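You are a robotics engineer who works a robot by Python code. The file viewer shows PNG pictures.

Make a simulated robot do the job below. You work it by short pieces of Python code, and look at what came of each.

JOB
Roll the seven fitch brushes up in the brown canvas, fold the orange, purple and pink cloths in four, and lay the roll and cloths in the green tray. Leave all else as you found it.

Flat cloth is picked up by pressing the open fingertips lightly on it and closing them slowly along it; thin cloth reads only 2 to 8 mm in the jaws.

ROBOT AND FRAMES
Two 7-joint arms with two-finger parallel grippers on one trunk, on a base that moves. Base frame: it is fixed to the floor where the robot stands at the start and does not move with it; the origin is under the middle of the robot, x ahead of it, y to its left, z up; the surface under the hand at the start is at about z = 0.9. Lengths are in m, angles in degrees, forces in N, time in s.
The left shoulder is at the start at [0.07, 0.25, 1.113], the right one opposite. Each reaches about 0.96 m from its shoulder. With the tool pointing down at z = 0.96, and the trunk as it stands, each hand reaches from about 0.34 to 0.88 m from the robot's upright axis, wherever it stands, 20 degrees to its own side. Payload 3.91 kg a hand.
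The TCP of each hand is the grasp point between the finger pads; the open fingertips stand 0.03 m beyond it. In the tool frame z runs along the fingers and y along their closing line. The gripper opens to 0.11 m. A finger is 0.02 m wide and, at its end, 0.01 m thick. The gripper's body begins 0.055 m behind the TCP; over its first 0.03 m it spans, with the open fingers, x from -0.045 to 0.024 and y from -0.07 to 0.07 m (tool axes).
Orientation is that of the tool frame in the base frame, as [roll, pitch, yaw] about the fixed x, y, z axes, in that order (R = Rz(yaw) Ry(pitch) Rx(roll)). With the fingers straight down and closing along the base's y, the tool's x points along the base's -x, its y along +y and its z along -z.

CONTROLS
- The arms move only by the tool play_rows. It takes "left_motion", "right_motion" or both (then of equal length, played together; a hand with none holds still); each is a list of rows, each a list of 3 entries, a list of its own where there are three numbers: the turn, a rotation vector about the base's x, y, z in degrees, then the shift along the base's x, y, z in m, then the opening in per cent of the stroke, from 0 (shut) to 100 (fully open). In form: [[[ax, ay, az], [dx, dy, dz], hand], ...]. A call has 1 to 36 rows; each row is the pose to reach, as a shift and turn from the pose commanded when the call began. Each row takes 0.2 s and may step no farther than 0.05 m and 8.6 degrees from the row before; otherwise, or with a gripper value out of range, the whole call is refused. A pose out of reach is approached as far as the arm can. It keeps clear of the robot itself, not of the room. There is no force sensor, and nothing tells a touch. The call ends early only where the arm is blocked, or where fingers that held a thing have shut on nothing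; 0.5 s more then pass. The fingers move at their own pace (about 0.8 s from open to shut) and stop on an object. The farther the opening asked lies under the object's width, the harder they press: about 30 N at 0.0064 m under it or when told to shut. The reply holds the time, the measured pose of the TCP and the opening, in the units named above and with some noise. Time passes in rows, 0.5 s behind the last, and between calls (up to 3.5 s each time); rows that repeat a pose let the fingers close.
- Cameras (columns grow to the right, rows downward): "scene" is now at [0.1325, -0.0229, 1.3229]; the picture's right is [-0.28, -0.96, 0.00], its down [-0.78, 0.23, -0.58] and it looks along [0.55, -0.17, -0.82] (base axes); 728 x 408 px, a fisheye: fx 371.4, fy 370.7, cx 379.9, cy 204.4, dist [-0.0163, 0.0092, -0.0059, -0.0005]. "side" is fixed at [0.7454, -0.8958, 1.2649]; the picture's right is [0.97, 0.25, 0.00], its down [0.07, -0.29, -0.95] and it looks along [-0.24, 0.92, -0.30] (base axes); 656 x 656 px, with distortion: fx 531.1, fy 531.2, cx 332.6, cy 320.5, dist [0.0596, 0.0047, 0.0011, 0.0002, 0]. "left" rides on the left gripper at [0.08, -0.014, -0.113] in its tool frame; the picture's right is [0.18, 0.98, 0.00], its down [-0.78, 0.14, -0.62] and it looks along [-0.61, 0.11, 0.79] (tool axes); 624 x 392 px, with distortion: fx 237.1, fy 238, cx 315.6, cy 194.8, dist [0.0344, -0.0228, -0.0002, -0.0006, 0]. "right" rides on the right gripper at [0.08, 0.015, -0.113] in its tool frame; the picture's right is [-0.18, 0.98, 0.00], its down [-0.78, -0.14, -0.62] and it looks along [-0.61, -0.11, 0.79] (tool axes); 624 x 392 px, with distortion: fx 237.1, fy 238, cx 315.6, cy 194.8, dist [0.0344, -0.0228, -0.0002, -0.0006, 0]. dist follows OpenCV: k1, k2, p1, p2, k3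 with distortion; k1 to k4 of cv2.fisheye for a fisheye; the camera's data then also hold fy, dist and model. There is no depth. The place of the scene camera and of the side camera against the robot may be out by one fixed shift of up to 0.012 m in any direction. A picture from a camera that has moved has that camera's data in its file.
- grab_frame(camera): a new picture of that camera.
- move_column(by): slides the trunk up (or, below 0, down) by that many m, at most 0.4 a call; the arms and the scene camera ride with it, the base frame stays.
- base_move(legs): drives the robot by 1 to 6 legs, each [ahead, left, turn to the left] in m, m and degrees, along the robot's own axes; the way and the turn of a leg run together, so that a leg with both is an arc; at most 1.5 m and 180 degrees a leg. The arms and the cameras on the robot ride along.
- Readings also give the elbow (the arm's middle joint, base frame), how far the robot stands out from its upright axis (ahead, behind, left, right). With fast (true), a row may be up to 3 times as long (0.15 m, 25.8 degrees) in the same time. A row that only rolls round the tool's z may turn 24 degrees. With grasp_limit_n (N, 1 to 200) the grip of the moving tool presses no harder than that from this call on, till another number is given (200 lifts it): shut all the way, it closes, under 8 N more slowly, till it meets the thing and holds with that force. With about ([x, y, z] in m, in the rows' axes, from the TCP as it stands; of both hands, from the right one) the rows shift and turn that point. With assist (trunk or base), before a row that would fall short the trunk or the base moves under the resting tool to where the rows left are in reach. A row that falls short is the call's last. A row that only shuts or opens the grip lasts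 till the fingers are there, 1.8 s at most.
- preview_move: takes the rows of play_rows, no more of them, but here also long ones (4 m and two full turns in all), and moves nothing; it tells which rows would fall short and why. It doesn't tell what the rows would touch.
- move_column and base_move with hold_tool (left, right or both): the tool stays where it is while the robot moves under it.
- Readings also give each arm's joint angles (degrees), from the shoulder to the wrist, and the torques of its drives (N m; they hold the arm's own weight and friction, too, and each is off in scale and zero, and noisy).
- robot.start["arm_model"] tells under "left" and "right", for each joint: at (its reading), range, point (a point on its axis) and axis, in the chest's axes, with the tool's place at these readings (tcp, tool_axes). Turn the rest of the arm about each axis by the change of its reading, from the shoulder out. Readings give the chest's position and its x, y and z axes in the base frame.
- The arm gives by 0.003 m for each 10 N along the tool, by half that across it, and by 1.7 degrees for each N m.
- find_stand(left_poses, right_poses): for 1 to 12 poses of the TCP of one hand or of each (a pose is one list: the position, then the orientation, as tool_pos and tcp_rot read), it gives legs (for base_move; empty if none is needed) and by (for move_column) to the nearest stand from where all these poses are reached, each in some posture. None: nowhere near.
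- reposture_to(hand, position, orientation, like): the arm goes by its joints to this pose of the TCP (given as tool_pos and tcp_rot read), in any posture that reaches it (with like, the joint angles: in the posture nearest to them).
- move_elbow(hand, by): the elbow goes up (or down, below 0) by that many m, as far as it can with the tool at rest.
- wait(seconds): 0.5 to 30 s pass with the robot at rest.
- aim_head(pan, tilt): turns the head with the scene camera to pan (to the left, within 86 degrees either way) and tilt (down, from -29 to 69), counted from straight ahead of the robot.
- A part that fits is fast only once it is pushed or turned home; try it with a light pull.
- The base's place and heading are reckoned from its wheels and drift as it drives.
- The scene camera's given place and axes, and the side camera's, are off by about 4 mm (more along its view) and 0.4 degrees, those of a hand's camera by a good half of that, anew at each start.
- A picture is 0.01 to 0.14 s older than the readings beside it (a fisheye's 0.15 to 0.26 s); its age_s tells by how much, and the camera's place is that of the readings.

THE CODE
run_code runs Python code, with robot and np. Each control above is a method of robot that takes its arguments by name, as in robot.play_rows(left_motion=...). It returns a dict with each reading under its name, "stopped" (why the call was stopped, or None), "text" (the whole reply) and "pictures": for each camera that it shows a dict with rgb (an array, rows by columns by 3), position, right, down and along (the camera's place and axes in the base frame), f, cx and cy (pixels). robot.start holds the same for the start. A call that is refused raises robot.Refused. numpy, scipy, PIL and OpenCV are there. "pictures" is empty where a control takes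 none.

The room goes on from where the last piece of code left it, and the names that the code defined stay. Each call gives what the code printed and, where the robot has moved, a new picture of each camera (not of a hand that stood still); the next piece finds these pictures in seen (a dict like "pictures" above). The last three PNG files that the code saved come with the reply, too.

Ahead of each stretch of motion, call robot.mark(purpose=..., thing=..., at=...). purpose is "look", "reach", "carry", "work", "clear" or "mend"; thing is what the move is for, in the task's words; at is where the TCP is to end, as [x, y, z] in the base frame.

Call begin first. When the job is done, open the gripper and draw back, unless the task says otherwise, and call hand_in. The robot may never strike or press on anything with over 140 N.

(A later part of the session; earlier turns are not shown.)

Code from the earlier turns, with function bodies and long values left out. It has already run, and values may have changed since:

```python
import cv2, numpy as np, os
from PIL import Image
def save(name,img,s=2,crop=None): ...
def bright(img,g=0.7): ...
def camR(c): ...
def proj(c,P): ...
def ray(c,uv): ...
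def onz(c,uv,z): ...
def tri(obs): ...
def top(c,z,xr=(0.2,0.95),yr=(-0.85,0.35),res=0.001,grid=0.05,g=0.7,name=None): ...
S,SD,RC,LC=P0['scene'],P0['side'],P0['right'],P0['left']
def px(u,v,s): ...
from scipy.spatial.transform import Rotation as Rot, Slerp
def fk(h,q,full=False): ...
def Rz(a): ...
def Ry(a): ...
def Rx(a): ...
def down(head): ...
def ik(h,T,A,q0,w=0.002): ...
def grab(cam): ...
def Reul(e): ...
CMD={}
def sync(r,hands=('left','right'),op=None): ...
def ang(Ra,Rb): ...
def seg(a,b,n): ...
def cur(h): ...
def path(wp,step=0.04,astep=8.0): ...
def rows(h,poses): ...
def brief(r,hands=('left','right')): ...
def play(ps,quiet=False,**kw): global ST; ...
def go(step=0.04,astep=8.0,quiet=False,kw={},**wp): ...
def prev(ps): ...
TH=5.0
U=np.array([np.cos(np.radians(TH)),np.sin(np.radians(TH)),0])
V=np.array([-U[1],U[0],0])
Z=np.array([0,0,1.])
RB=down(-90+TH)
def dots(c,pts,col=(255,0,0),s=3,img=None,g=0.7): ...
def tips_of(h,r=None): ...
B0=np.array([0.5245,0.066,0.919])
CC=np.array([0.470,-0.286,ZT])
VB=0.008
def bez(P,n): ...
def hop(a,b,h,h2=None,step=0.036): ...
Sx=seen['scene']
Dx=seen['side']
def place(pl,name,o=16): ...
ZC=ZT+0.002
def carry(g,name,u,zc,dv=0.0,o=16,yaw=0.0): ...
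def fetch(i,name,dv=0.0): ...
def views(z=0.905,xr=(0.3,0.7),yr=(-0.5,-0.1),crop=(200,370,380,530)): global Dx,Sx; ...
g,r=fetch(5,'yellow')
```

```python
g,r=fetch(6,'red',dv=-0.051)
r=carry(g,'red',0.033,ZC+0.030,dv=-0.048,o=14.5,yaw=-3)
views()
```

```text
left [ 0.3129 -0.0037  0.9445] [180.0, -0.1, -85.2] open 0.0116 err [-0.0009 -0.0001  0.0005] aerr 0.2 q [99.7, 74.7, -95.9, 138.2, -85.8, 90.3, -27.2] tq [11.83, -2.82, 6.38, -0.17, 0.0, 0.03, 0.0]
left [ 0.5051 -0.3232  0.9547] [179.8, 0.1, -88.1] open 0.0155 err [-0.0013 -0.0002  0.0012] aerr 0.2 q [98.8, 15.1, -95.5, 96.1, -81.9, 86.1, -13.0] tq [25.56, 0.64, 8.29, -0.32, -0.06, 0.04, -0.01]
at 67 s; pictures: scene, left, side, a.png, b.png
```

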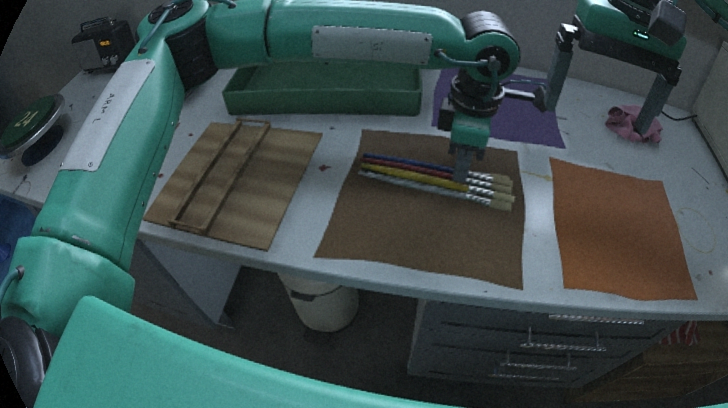

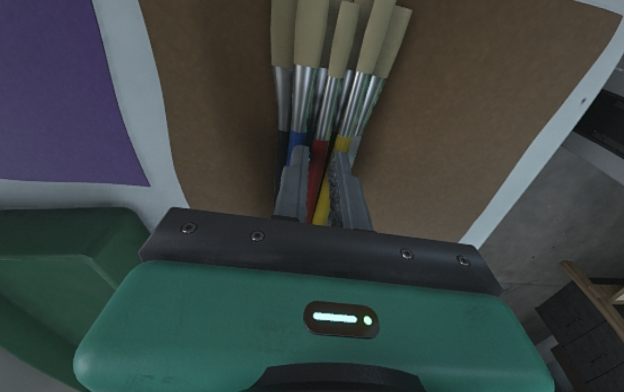

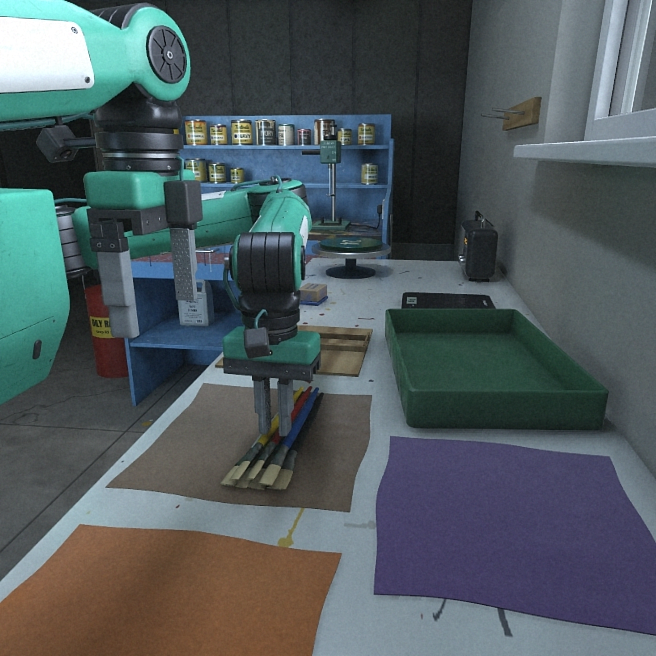

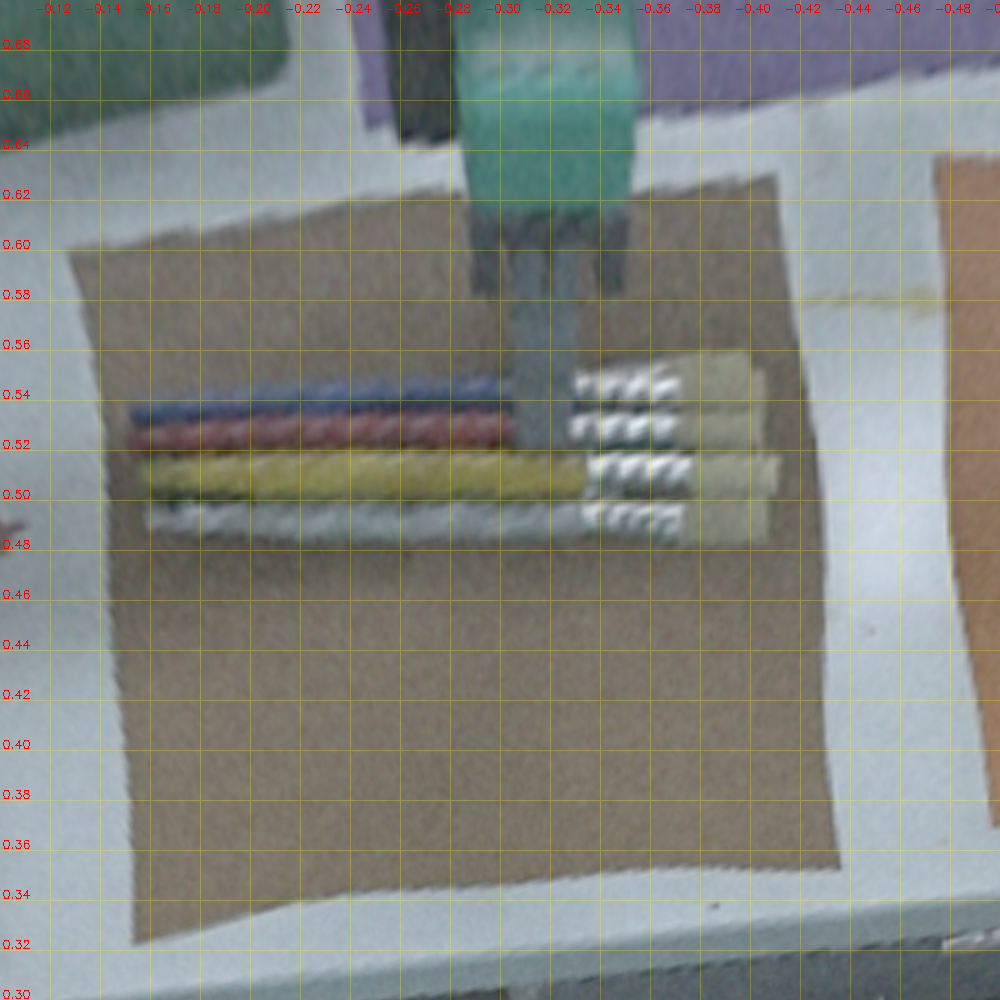

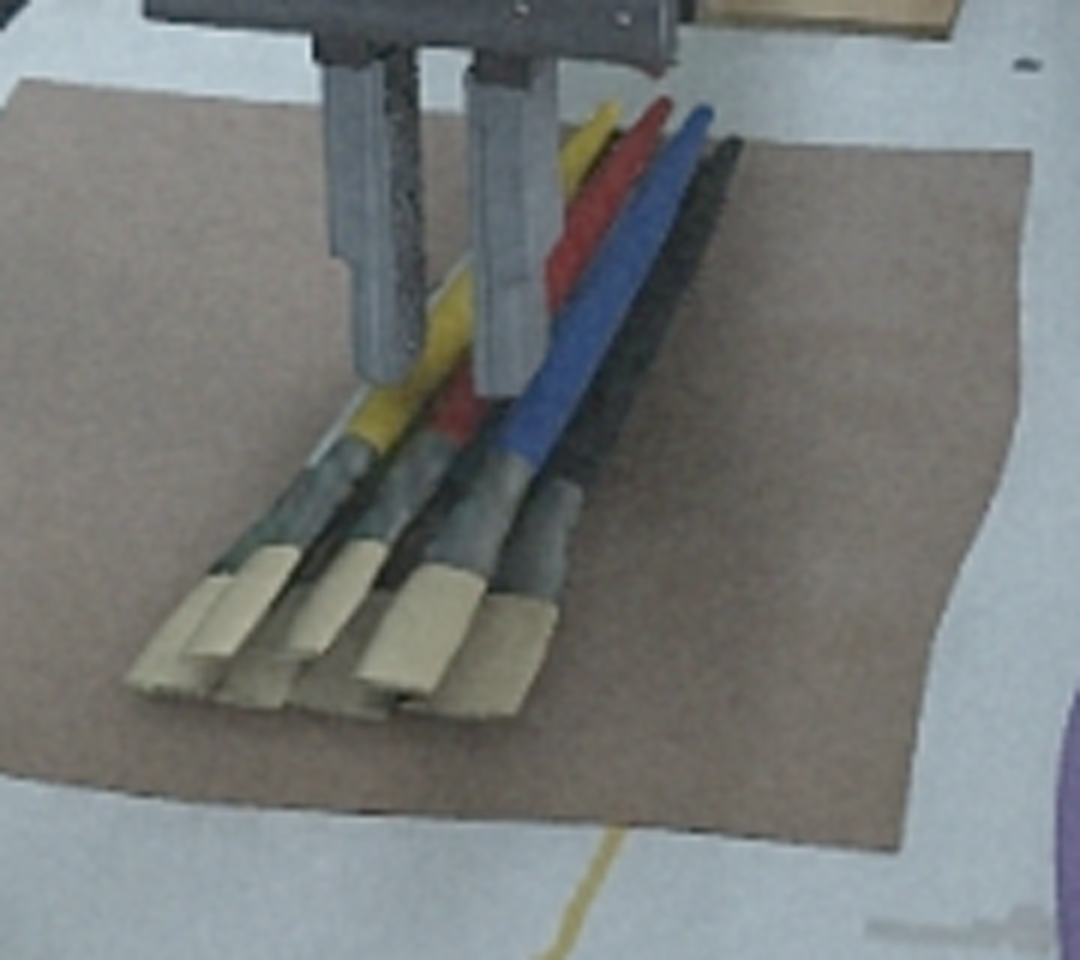

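```python
RL=down(-90+TH); RR=down(90+TH)
def smooth(a,b,n,h=0.0,h2=None,d0=0,rot=(0,1),op=(0,1)):
    """pose a -> b over n rows along a hop curve"""
    h2=h if h2 is None else h2
    pts,L=bez([a[0],a[0]+Z*h,a[0]+Z*h,b[0]+Z*h2,b[0]+Z*h2,b[0]],n-d0); pts=[a[0]]*d0+pts
    rv=Rot.from_matrix(b[1]@a[1].T).as_rotvec(); out=[]
    for k,p in enumerate(pts):
        s=(k+1)/n; sr=np.clip((s-rot[0])/(rot[1]-rot[0]),0,1); so=np.clip((s-op[0])/(op[1]-op[0]),0,1)
        out.append((p,Rot.from_rotvec(rv*sr).as_matrix()@a[1],a[2]+(b[2]-a[2])*so))
    return out
def chk(ps):
    for h in ps:
        l=[cur(h)]+ps[h]
        print(h,len(ps[h]),'max step %.3f'%max(np.linalg.norm(l[i+1][0]-l[i][0]) for i in range(len(l)-1)),'max turn %.1f'%max(ang(l[i+1][1],l[i][1]) for i in range(len(l)-1)))
pL=np.array([0.582,-0.161,ZC+0.03+0.025]); pR=np.array([0.604,-0.392,ZC+0.03+0.028])
ps={'left':smooth(cur('left'),(pL,RL,27),8,0.03,0.02,op=(0.3,0.8)),'right':smooth(cur('right'),(pR,RR,27),13,0,0.05)}
ps['left']+=[ps['left'][-1]]*5
chk(ps); prev(ps)
robot.mark(purpose="reach",thing="far edge of the brown canvas",at=pR.tolist())
r=play(ps)
L4,R4=grab('left'),grab('right')
top(L4,ZC,name='a.png',res=0.0003,xr=(0.48,0.7),yr=(-0.3,-0.06),grid=0.02,g=0.55)
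top(R4,ZC,name='b.png',res=0.0003,xr=(0.48,0.7),yr=(-0.52,-0.26),grid=0.02,g=0.55)
```

```text
left 13 max step 0.032 max turn 0.4
right 13 max step 0.026 max turn 6.9
every row is in reach
left [ 0.5811 -0.1614  0.9545] [179.8, 0.0, -85.1] open 0.0285 err [-0.0009 -0.0004  0.001 ] aerr 0.2 q [98.5, 30.3, -97.0, 90.1, -82.7, 87.3, -31.3] tq [26.01, -0.44, 8.26, -0.28, 0.0, 0.12, -0.01]
right [ 0.6026 -0.3918  0.9572] [180.0, 0.1, 94.8] open 0.03 err [-0.0014  0.0002  0.0007] aerr 0.2 q [109.7, 24.8, -112.9, 88.9, -71.7, 76.6, -31.2] tq [23.53, -0.02, 9.25, -2.36, 0.18, -0.08, -0.05]
at 71 s; pictures: scene, right, left, side, a.png, b.png
```

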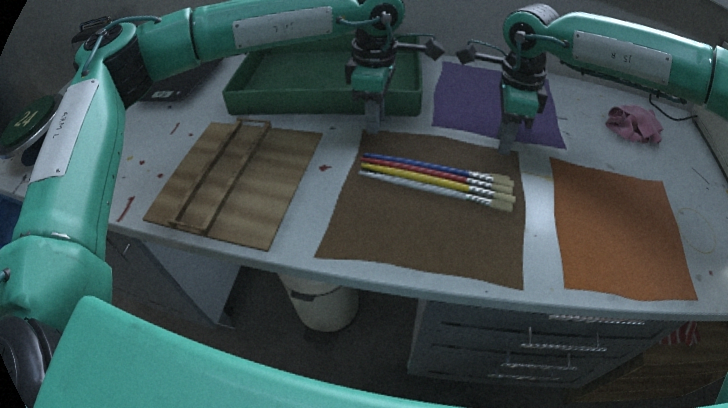

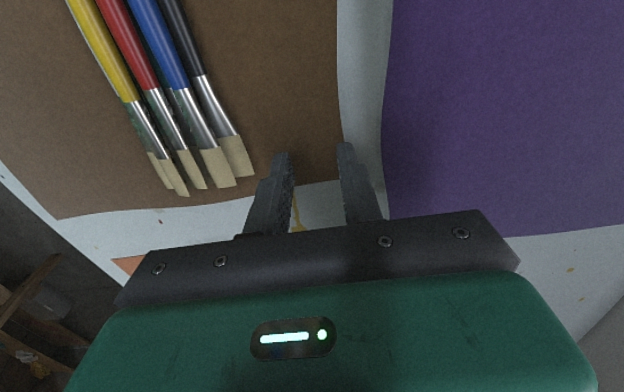

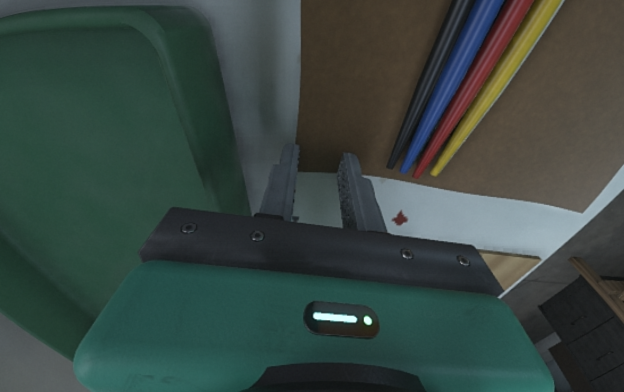

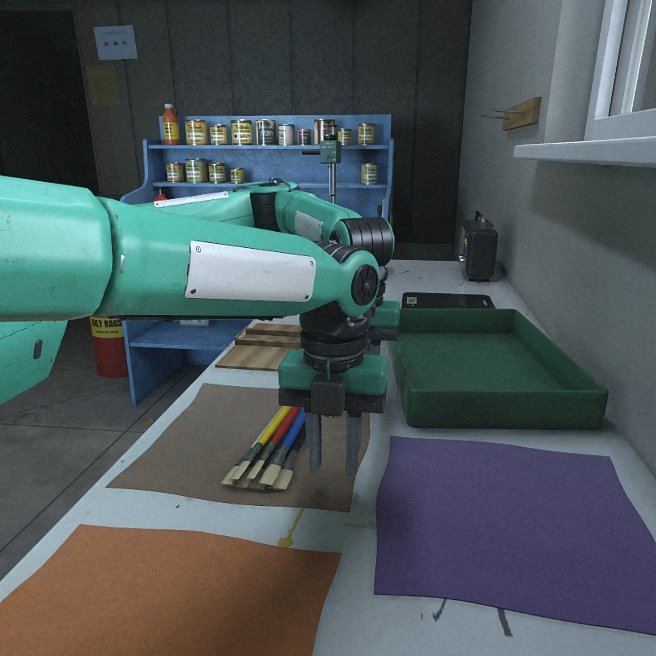

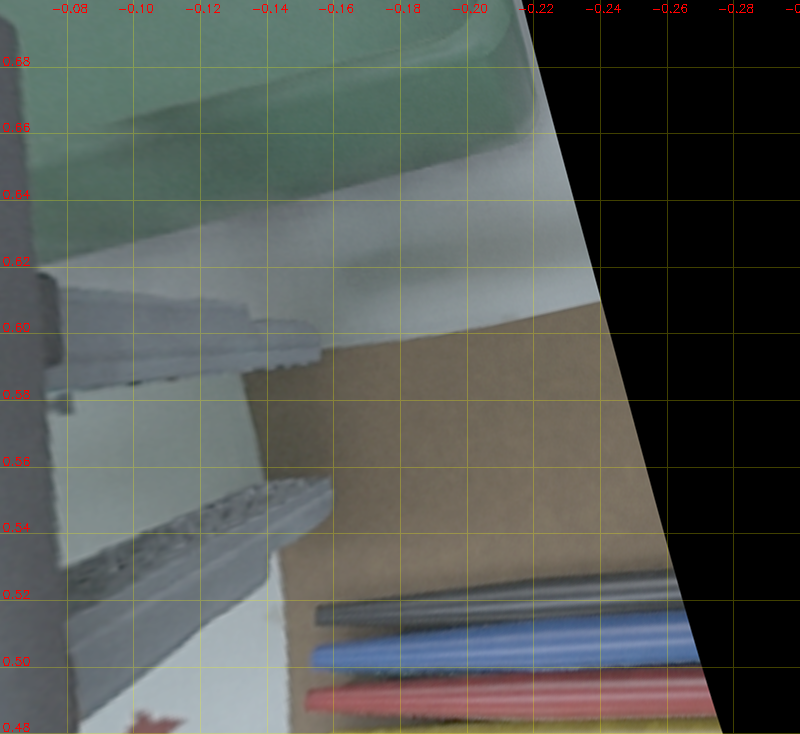

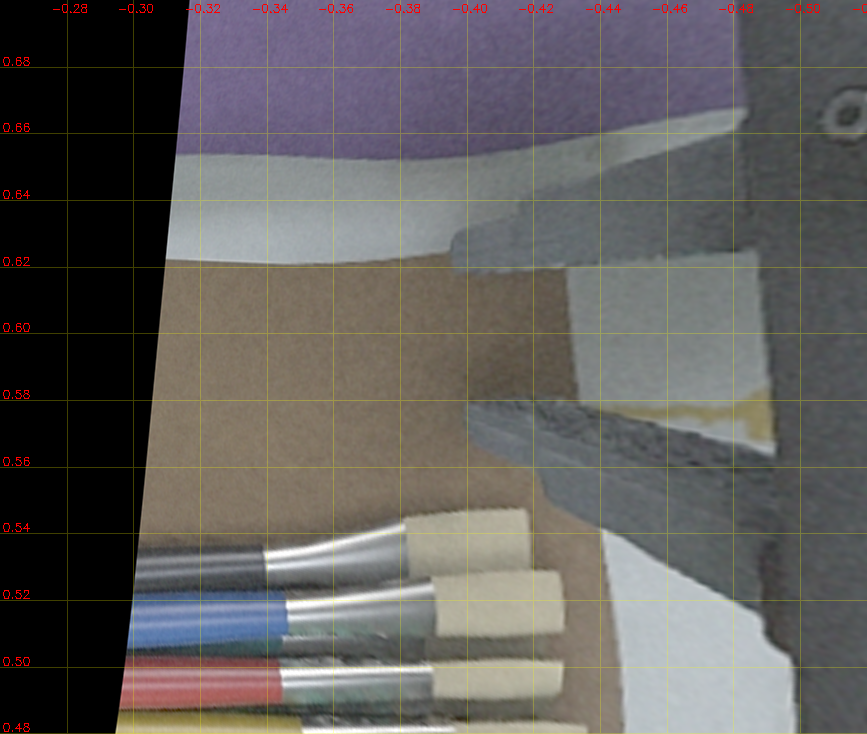

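```python
save('a.png',bright(R4['rgb'],0.55),2.5); save('b.png',bright(L4['rgb'],0.55),2.5)
im=dots(R4,tips_of('right'),g=0.5); Image.fromarray(im[300:750,600:1300]).save('c.png')
```

```text
at 71 s; pictures: a.png, b.png, c.png
```

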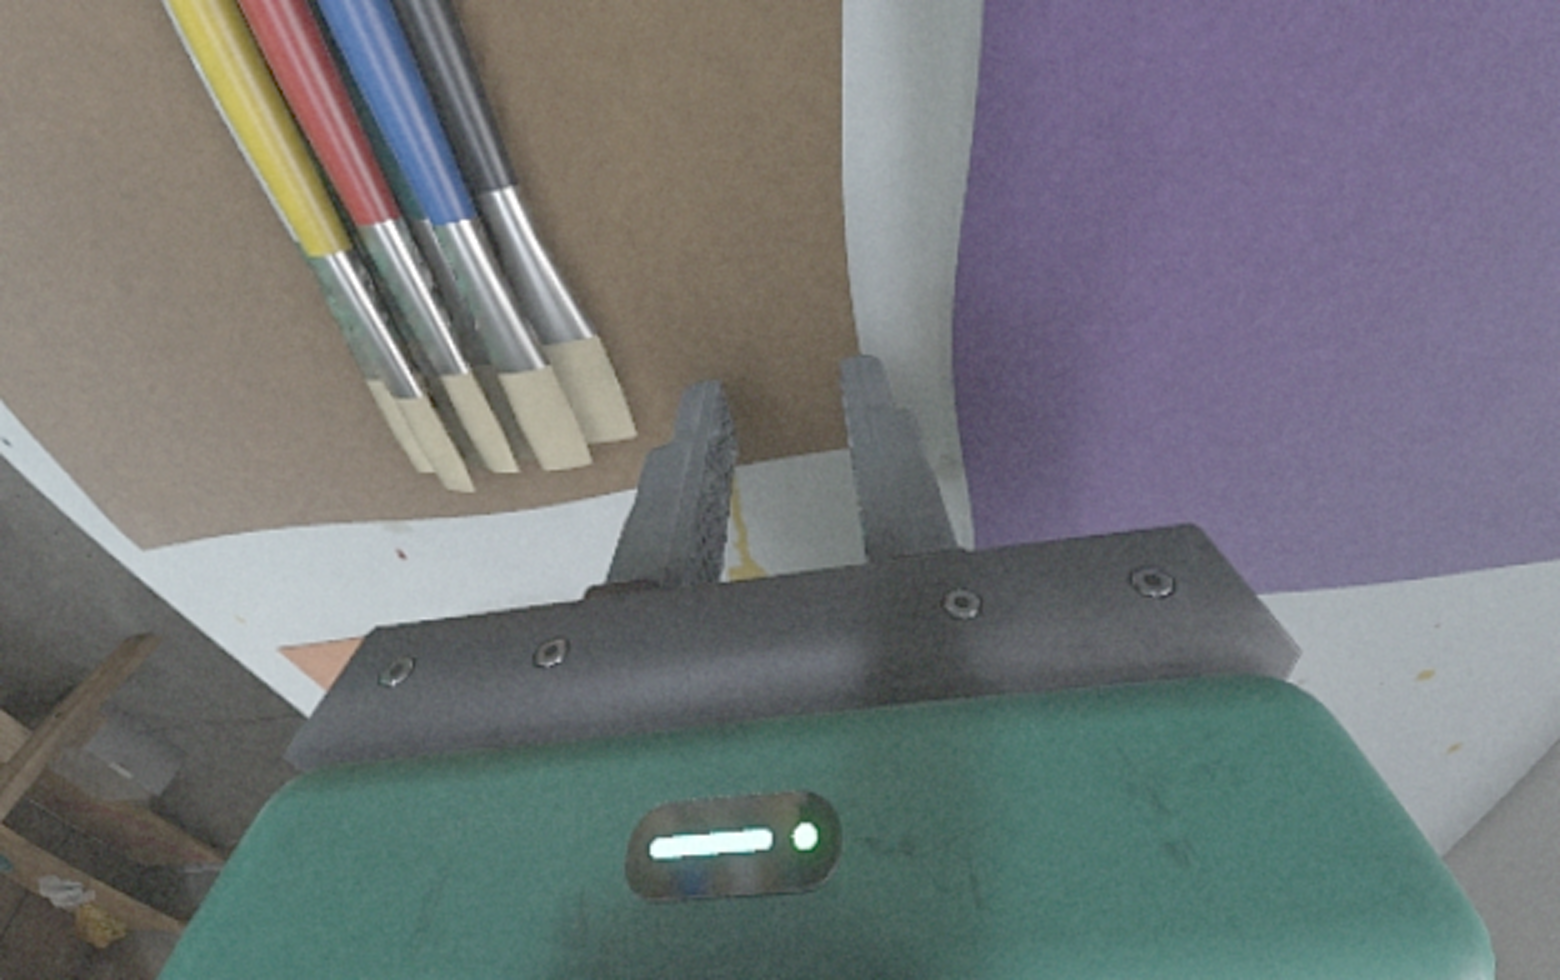

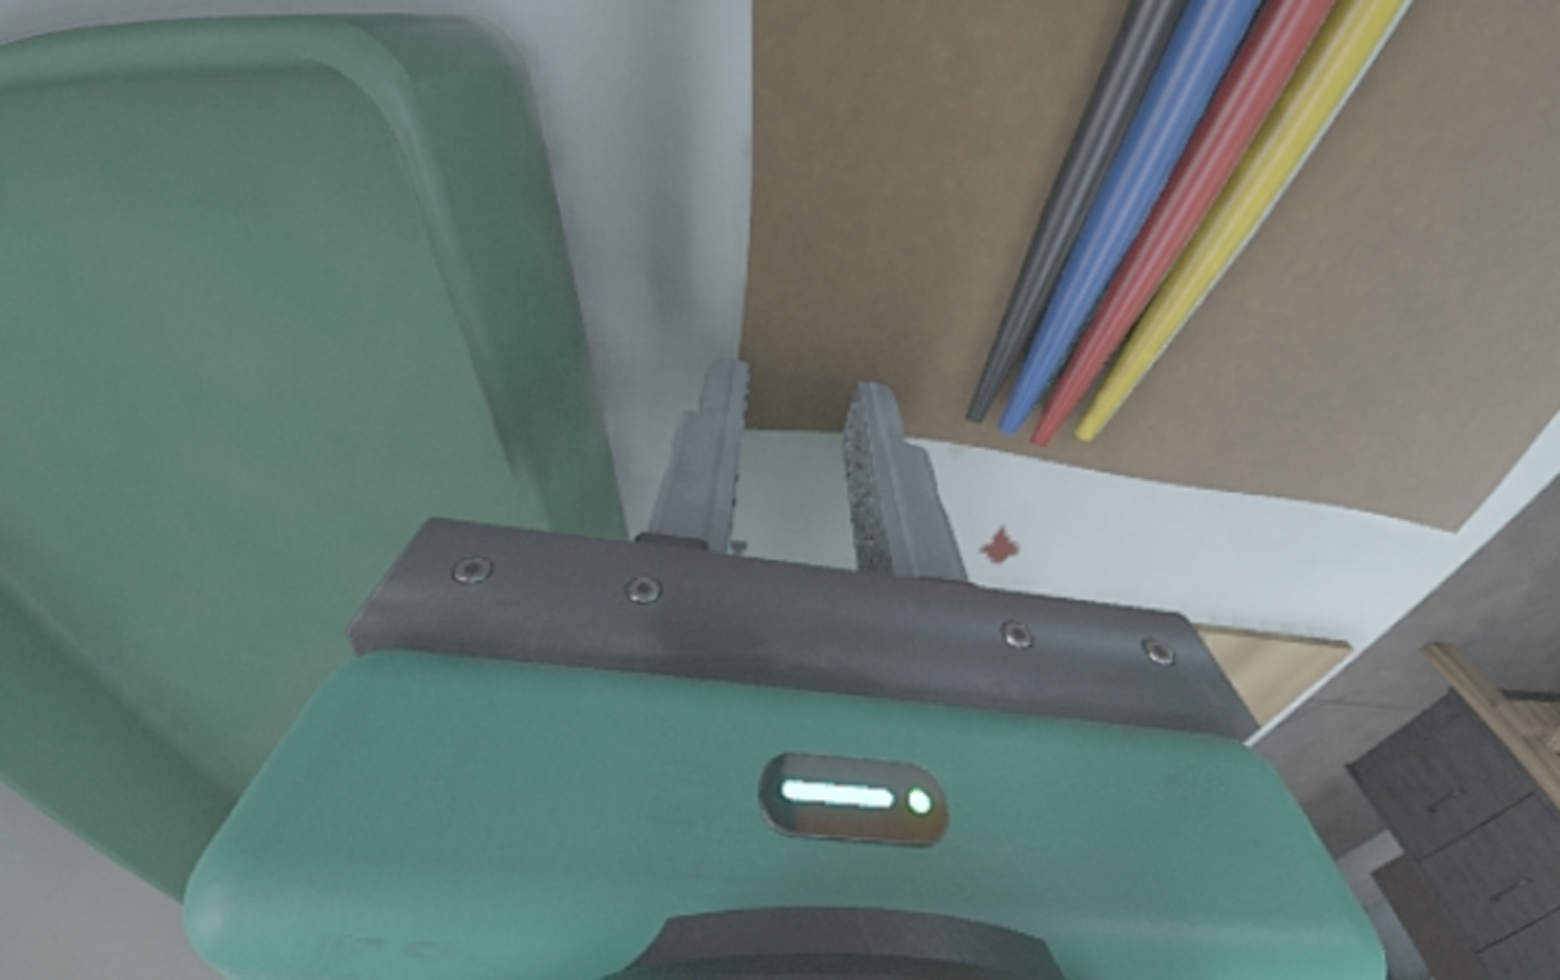

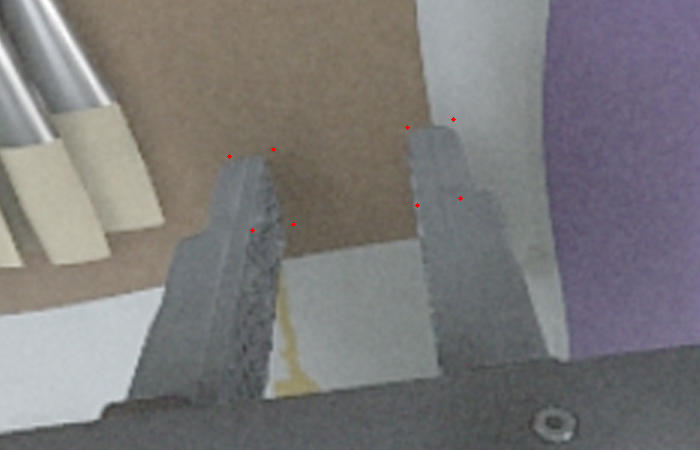

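```python
a=onz(R4,px(144,549,2.5),0.9); b=onz(R4,px(745,570,2.5),0.9); a0=onz(SD,px(212,974,2),0.899); b0=onz(SD,px(571,1082,2),0.899)
s=np.linalg.norm(a-b)/np.linalg.norm(a0-b0); print('right',s,R4['position'][2]-(R4['position'][2]-0.9)/s)
a=onz(L4,px(1457,531,2.5),0.9); b=onz(L4,px(738,547,2.5),0.9); a0=onz(SD,px(406,767,2),0.899); b0=onz(SD,px(742,762,2),0.899)
s=np.linalg.norm(a-b)/np.linalg.norm(a0-b0); print('left',s,L4['position'][2]-(L4['position'][2]-0.9)/s)
pL=np.array([0.598-0.019,-0.162,0.9275]); pR=np.array([0.623-0.019,-0.396,0.9305])
robot.mark(purpose="reach",thing="far edge of the brown canvas",at=pR.tolist())
r=go(left=[(pL+Z*0.008,RL,27,2),(pL,RL,27,2)],right=[(pR+Z*0.008,RR,27,2),(pR,RR,27,2)])
```

```text
right 1.019063542656435 0.9031895302764432
left 0.9753199669418319 0.8957589573875753
left [ 0.578  -0.1626  0.9289] [179.8, 0.0, -85.1] open 0.0285 err [-0.001  -0.0006  0.0014] aerr 0.2 q [96.5, 30.4, -97.9, 90.9, -84.5, 85.4, -30.5] tq [25.16, 0.3, 7.47, 0.59, 0.11, -0.09, 0.1]
right [ 0.6029 -0.3961  0.9314] [-179.9, 0.1, 94.9] open 0.03 err [-0.0011 -0.0001  0.0009] aerr 0.2 q [107.6, 25.2, -113.8, 89.3, -73.5, 74.7, -30.9] tq [23.73, -0.28, 9.75, -2.15, 0.06, -0.19, -0.02]
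at 72 s; pictures: scene, right, left, side
```

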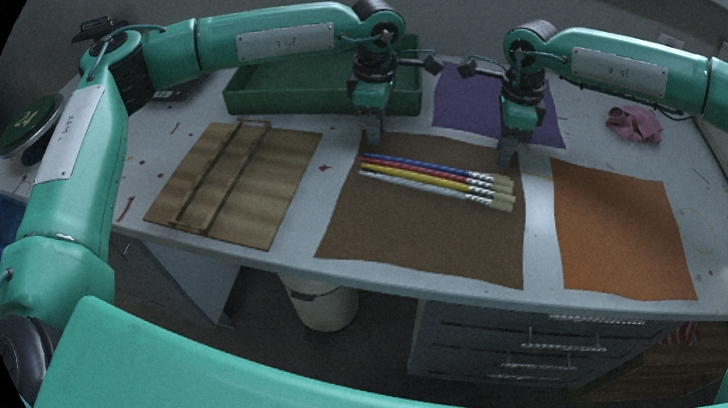

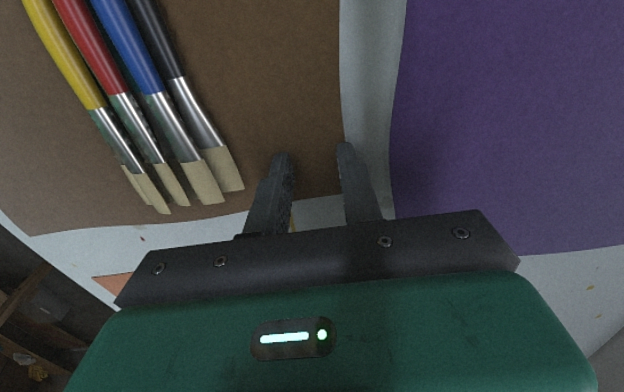

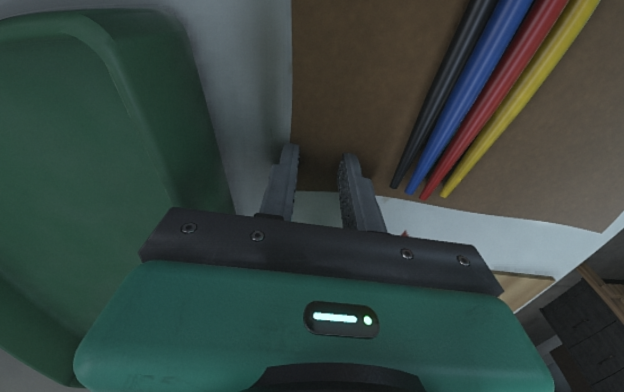

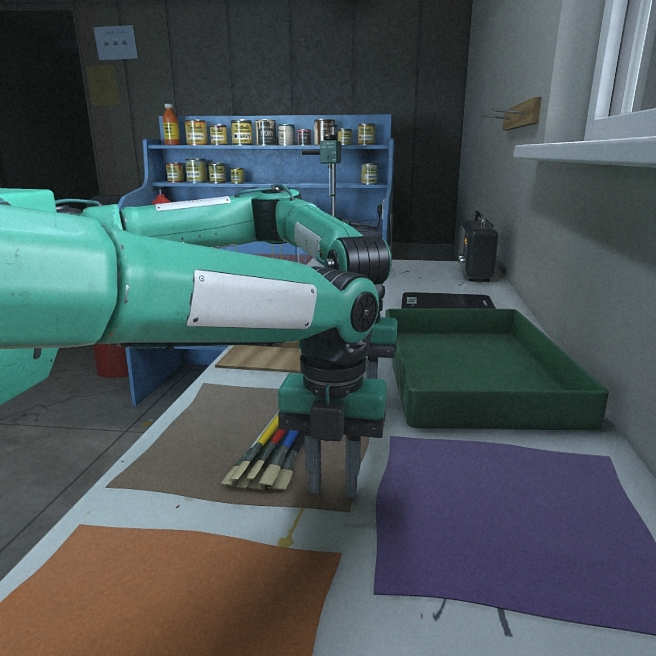

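```python
robot.mark(purpose="work",thing="far edge of the brown canvas",at=(pR-Z*0.003).tolist())
r=go(left=[(pL-Z*0.0015,RL,27,1)],right=[(pR-Z*0.003,RR,27,1)])
print(r['chest position'])
```

```text
left [ 0.5779 -0.1626  0.9289] [179.9, 0.0, -85.1] open 0.0285 err [-0.0011 -0.0006  0.0029] aerr 0.1 q [96.5, 30.4, -97.9, 90.9, -84.6, 85.3, -30.5] tq [23.32, -0.87, 7.08, 0.59, 0.11, 0.01, -0.11]
right [ 0.6031 -0.3959  0.9308] [179.9, 0.1, 94.9] open 0.03 err [-0.0009  0.0001  0.0033] aerr 0.2 q [107.5, 25.2, -113.9, 89.4, -73.7, 74.5, -30.9] tq [20.4, -0.41, 7.52, -1.63, 0.15, -0.18, 0.02]
[-0.0329, -0.3464, 1.1122]
at 72 s; pictures: scene, side
```

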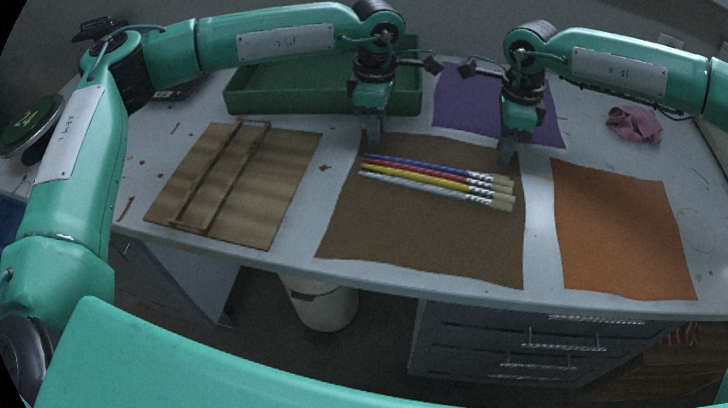

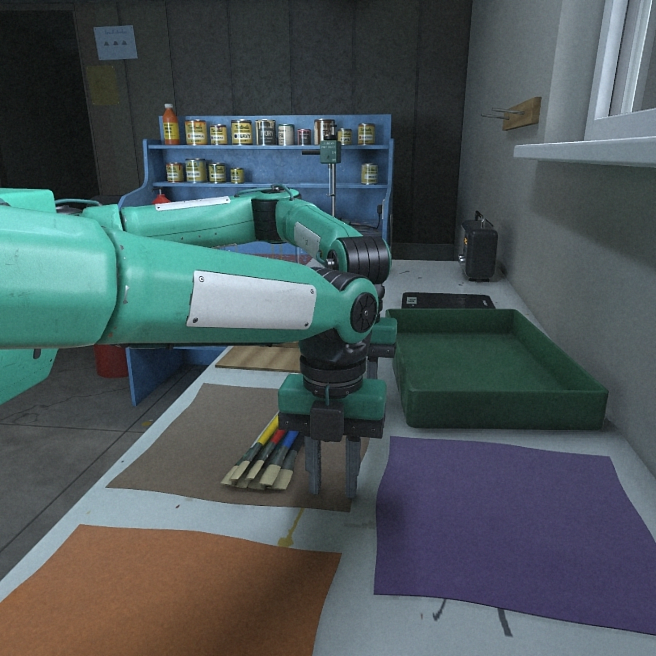

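```python
r=go(left=[(None,None,0,6),(None,None,0,1)],right=[(None,None,0,6),(None,None,0,1)])
def hv(name='c.png',s=3,crop=(170,40,460,250),g=0.55):
    a=grab('left'); b=grab('right'); x0,y0,x1,y1=crop
    im=np.hstack([bright(a['rgb'],g)[y0:y1,x0:x1],bright(b['rgb'],g)[y0:y1,x0:x1]]); save(name,im,s); return a,b
hv(); save('b.png',bright(grab('side')['rgb']),6,(210,400,390,530))
```

```text
left [ 0.5781 -0.1628  0.9289] [179.9, 0.1, -85.2] open 0.0 err [-0.0009 -0.0008  0.0029] aerr 0.2 q [96.5, 30.3, -97.9, 90.7, -84.6, 85.4, -30.7] tq [23.31, 1.23, 6.89, -0.71, -0.26, 0.23, -0.09]
right [ 0.6028 -0.3954  0.9309] [180.0, -0.2, 95.1] open 0.0072 err [-0.0012  0.0006  0.0034] aerr 0.2 q [107.4, 25.3, -113.7, 89.3, -73.6, 74.4, -31.2] tq [20.68, 0.47, 6.94, -1.71, -0.23, 0.25, -0.01]
at 75 s; pictures: scene, right, left, side, c.png, b.png
```

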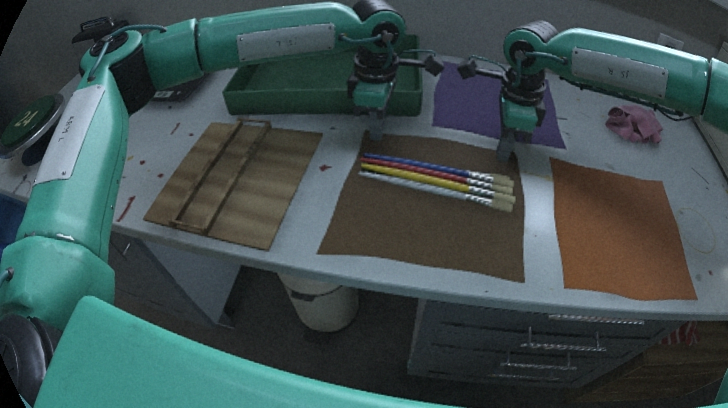

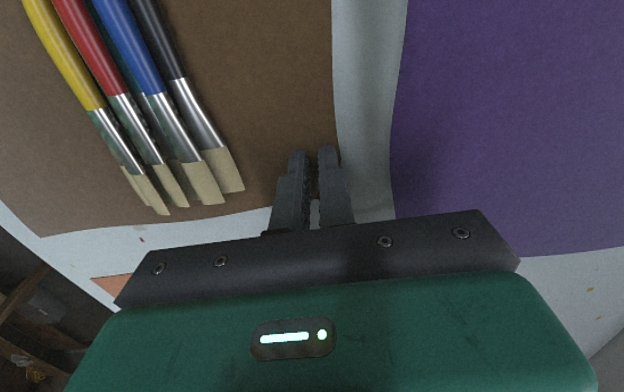

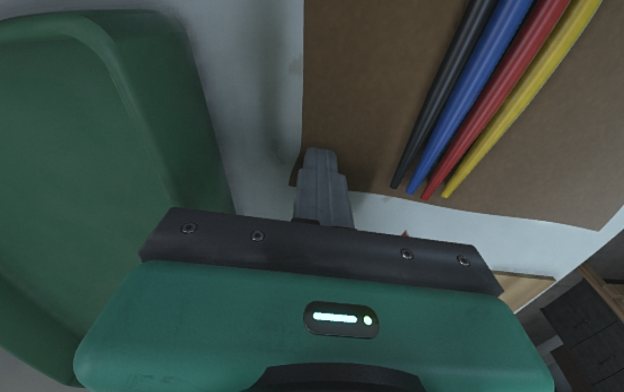

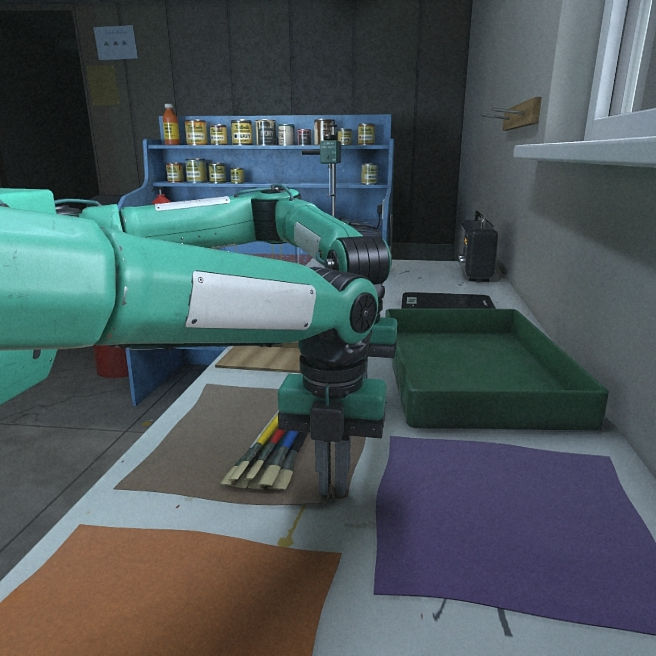

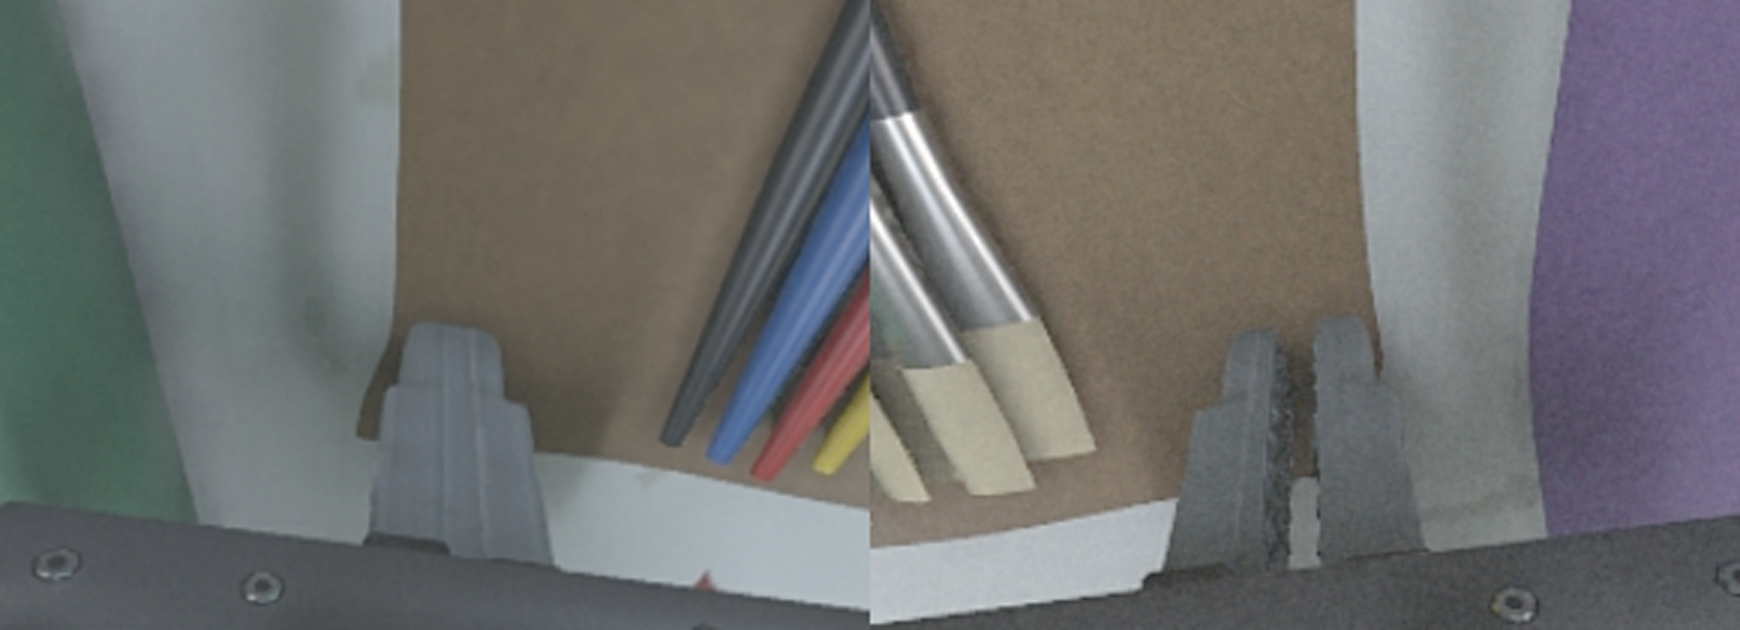

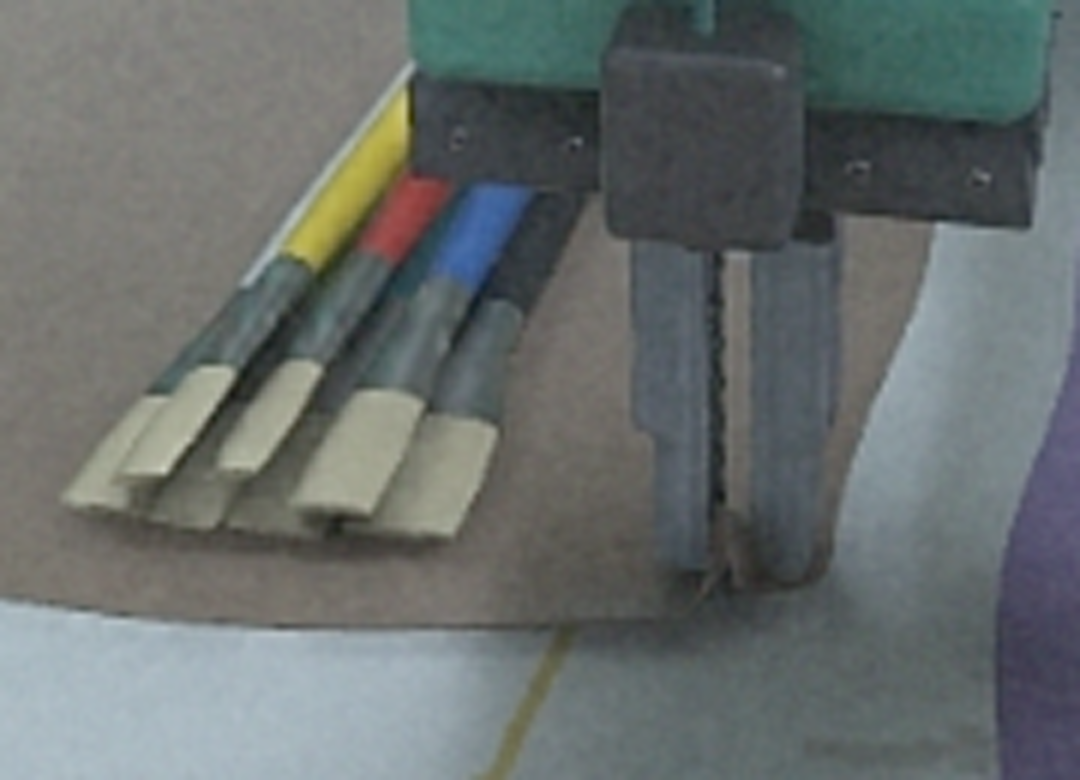

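```python
def grab_avg(cam,n=4):
    cs=[grab(cam) for _ in range(n)]; c=dict(cs[-1]); c['rgb']=np.mean([x['rgb'].astype(float) for x in cs],0).round().astype(np.uint8); return c
Sx=grab_avg('scene'); Lx=grab_avg('left')
save('a.png',bright(Sx['rgb'],0.55),7,(330,100,550,220))
save('b.png',bright(Lx['rgb'],0.5),8,(250,100,430,230))
top(Sx,0.905,name='c.png',res=0.0004,xr=(0.3,0.7),yr=(-0.5,-0.1),grid=0.02,g=0.55)
```

```text
at 75 s; pictures: a.png, b.png, c.png
```

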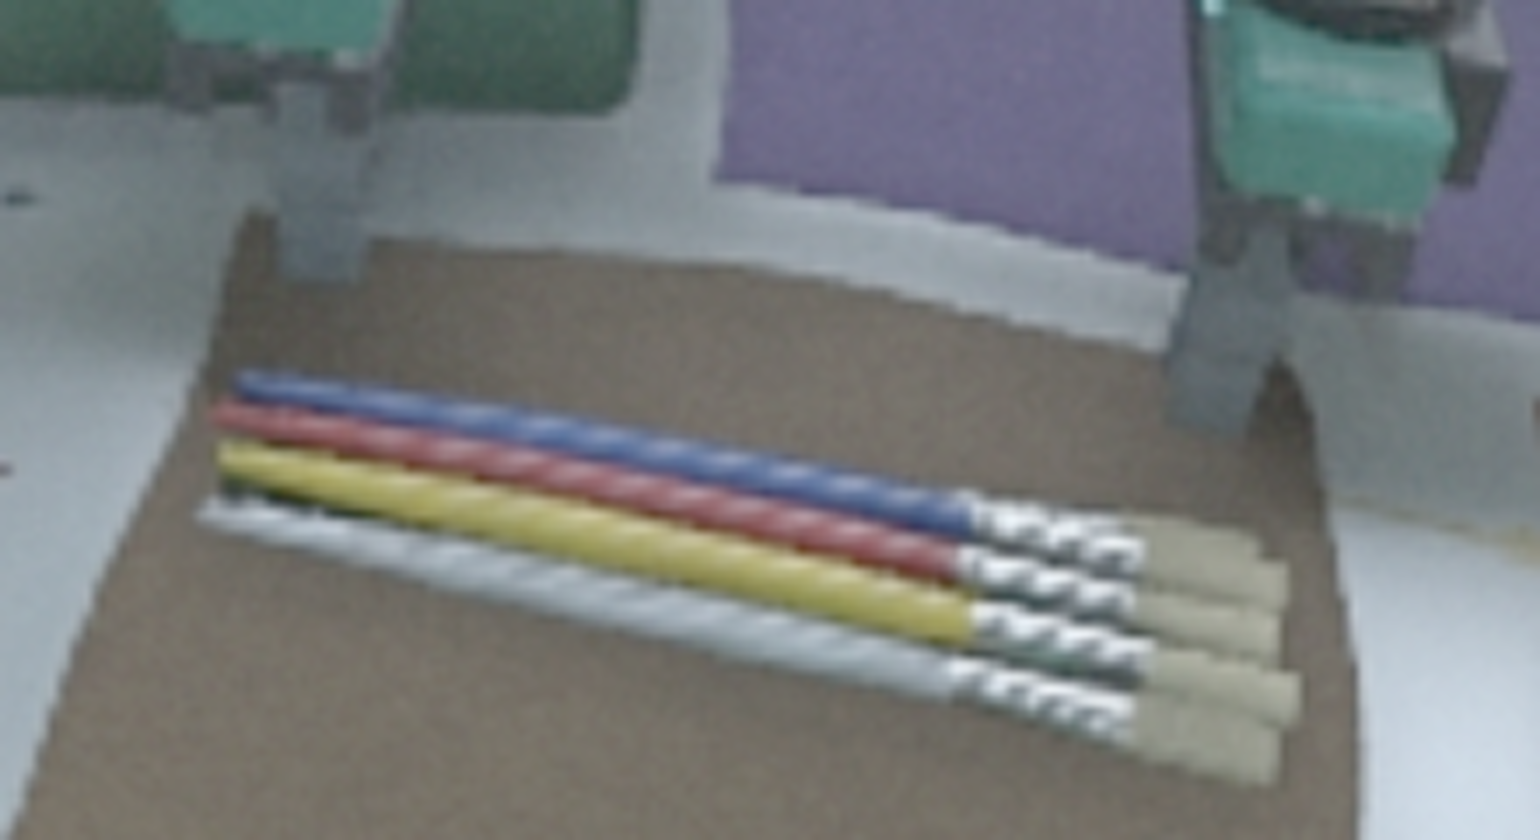

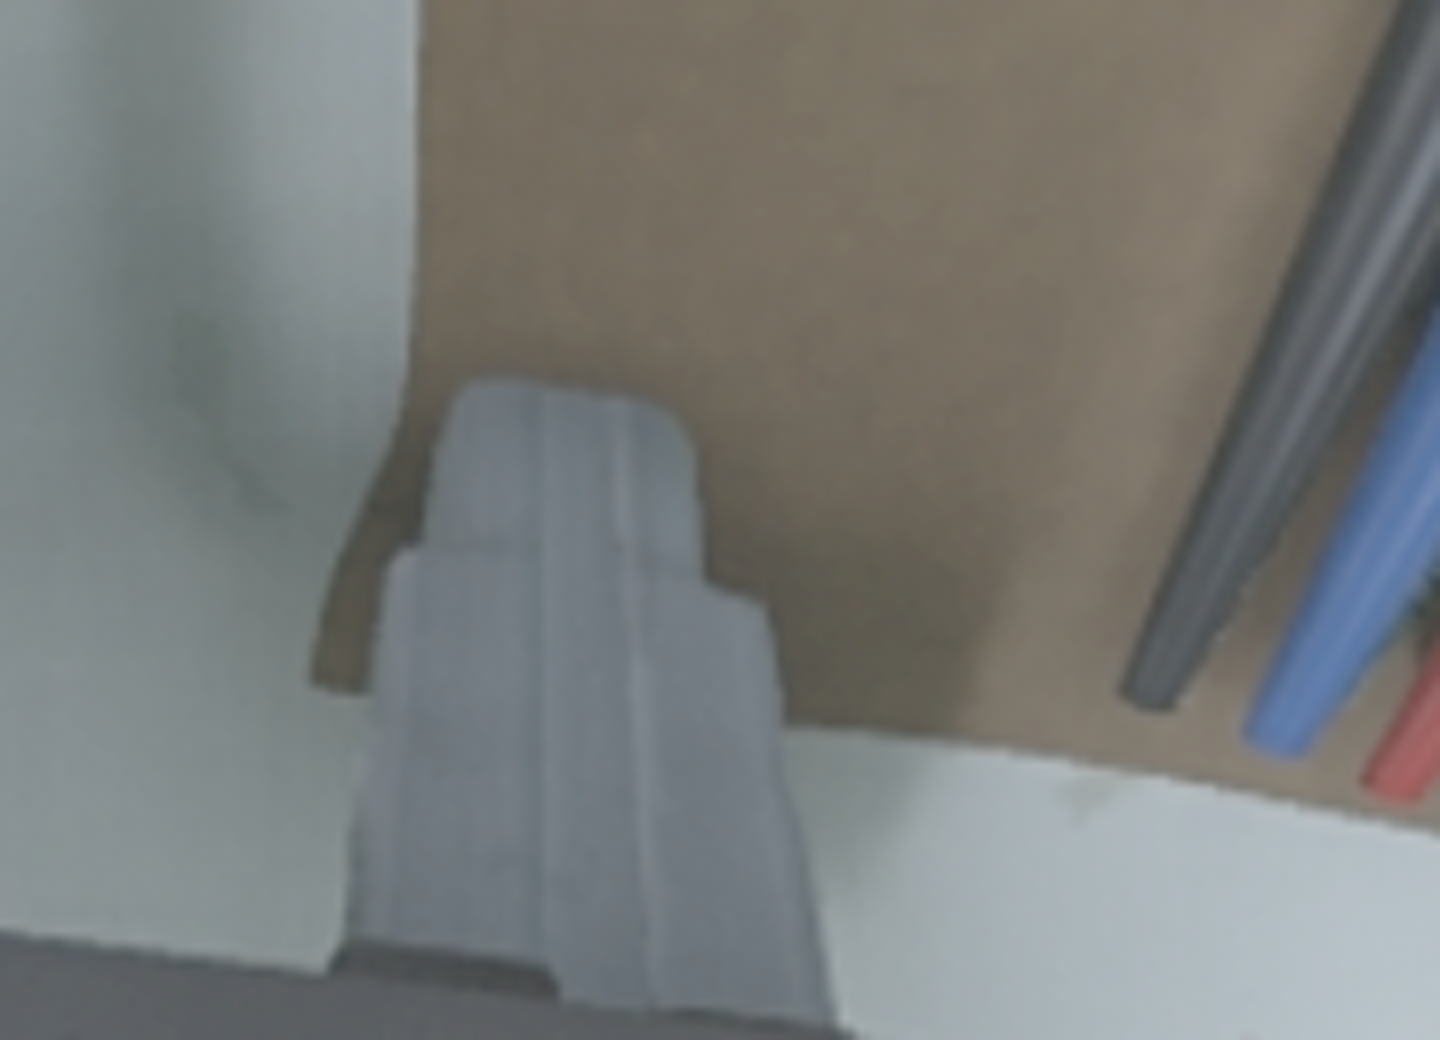

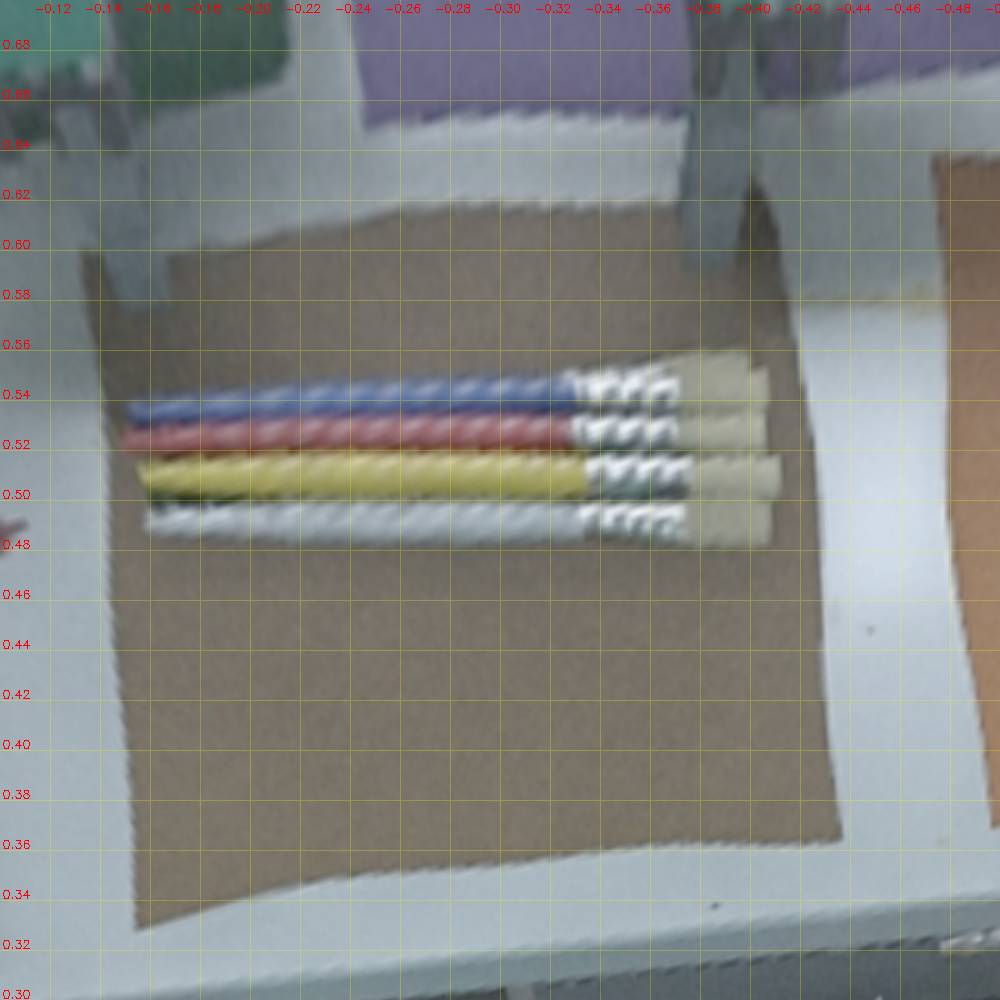

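```python
p0=CMD['left']['p'].copy()
pL=np.array([0.565,-0.166,0.9255])
robot.mark(purpose="mend",thing="far edge of the brown canvas",at=pL.tolist())
r=go(left=[(p0+Z*0.010,RL,0,1),(pL+Z*0.012,RL,37,2),(pL,RL,37,2),(pL,RL,37,1),(None,None,0,8),(None,None,0,1)])
hv()
```

```text
left [ 0.5636 -0.1669  0.929 ] [-180.0, -0.2, -84.9] open 0.0039 err [-0.0014 -0.0009  0.0035] aerr 0.2 q [96.4, 31.2, -97.5, 93.8, -84.9, 85.2, -28.2] tq [22.34, -0.24, 6.1, -0.26, -0.28, -0.08, -0.06]
at 84 s; pictures: scene, left, side, c.png
```

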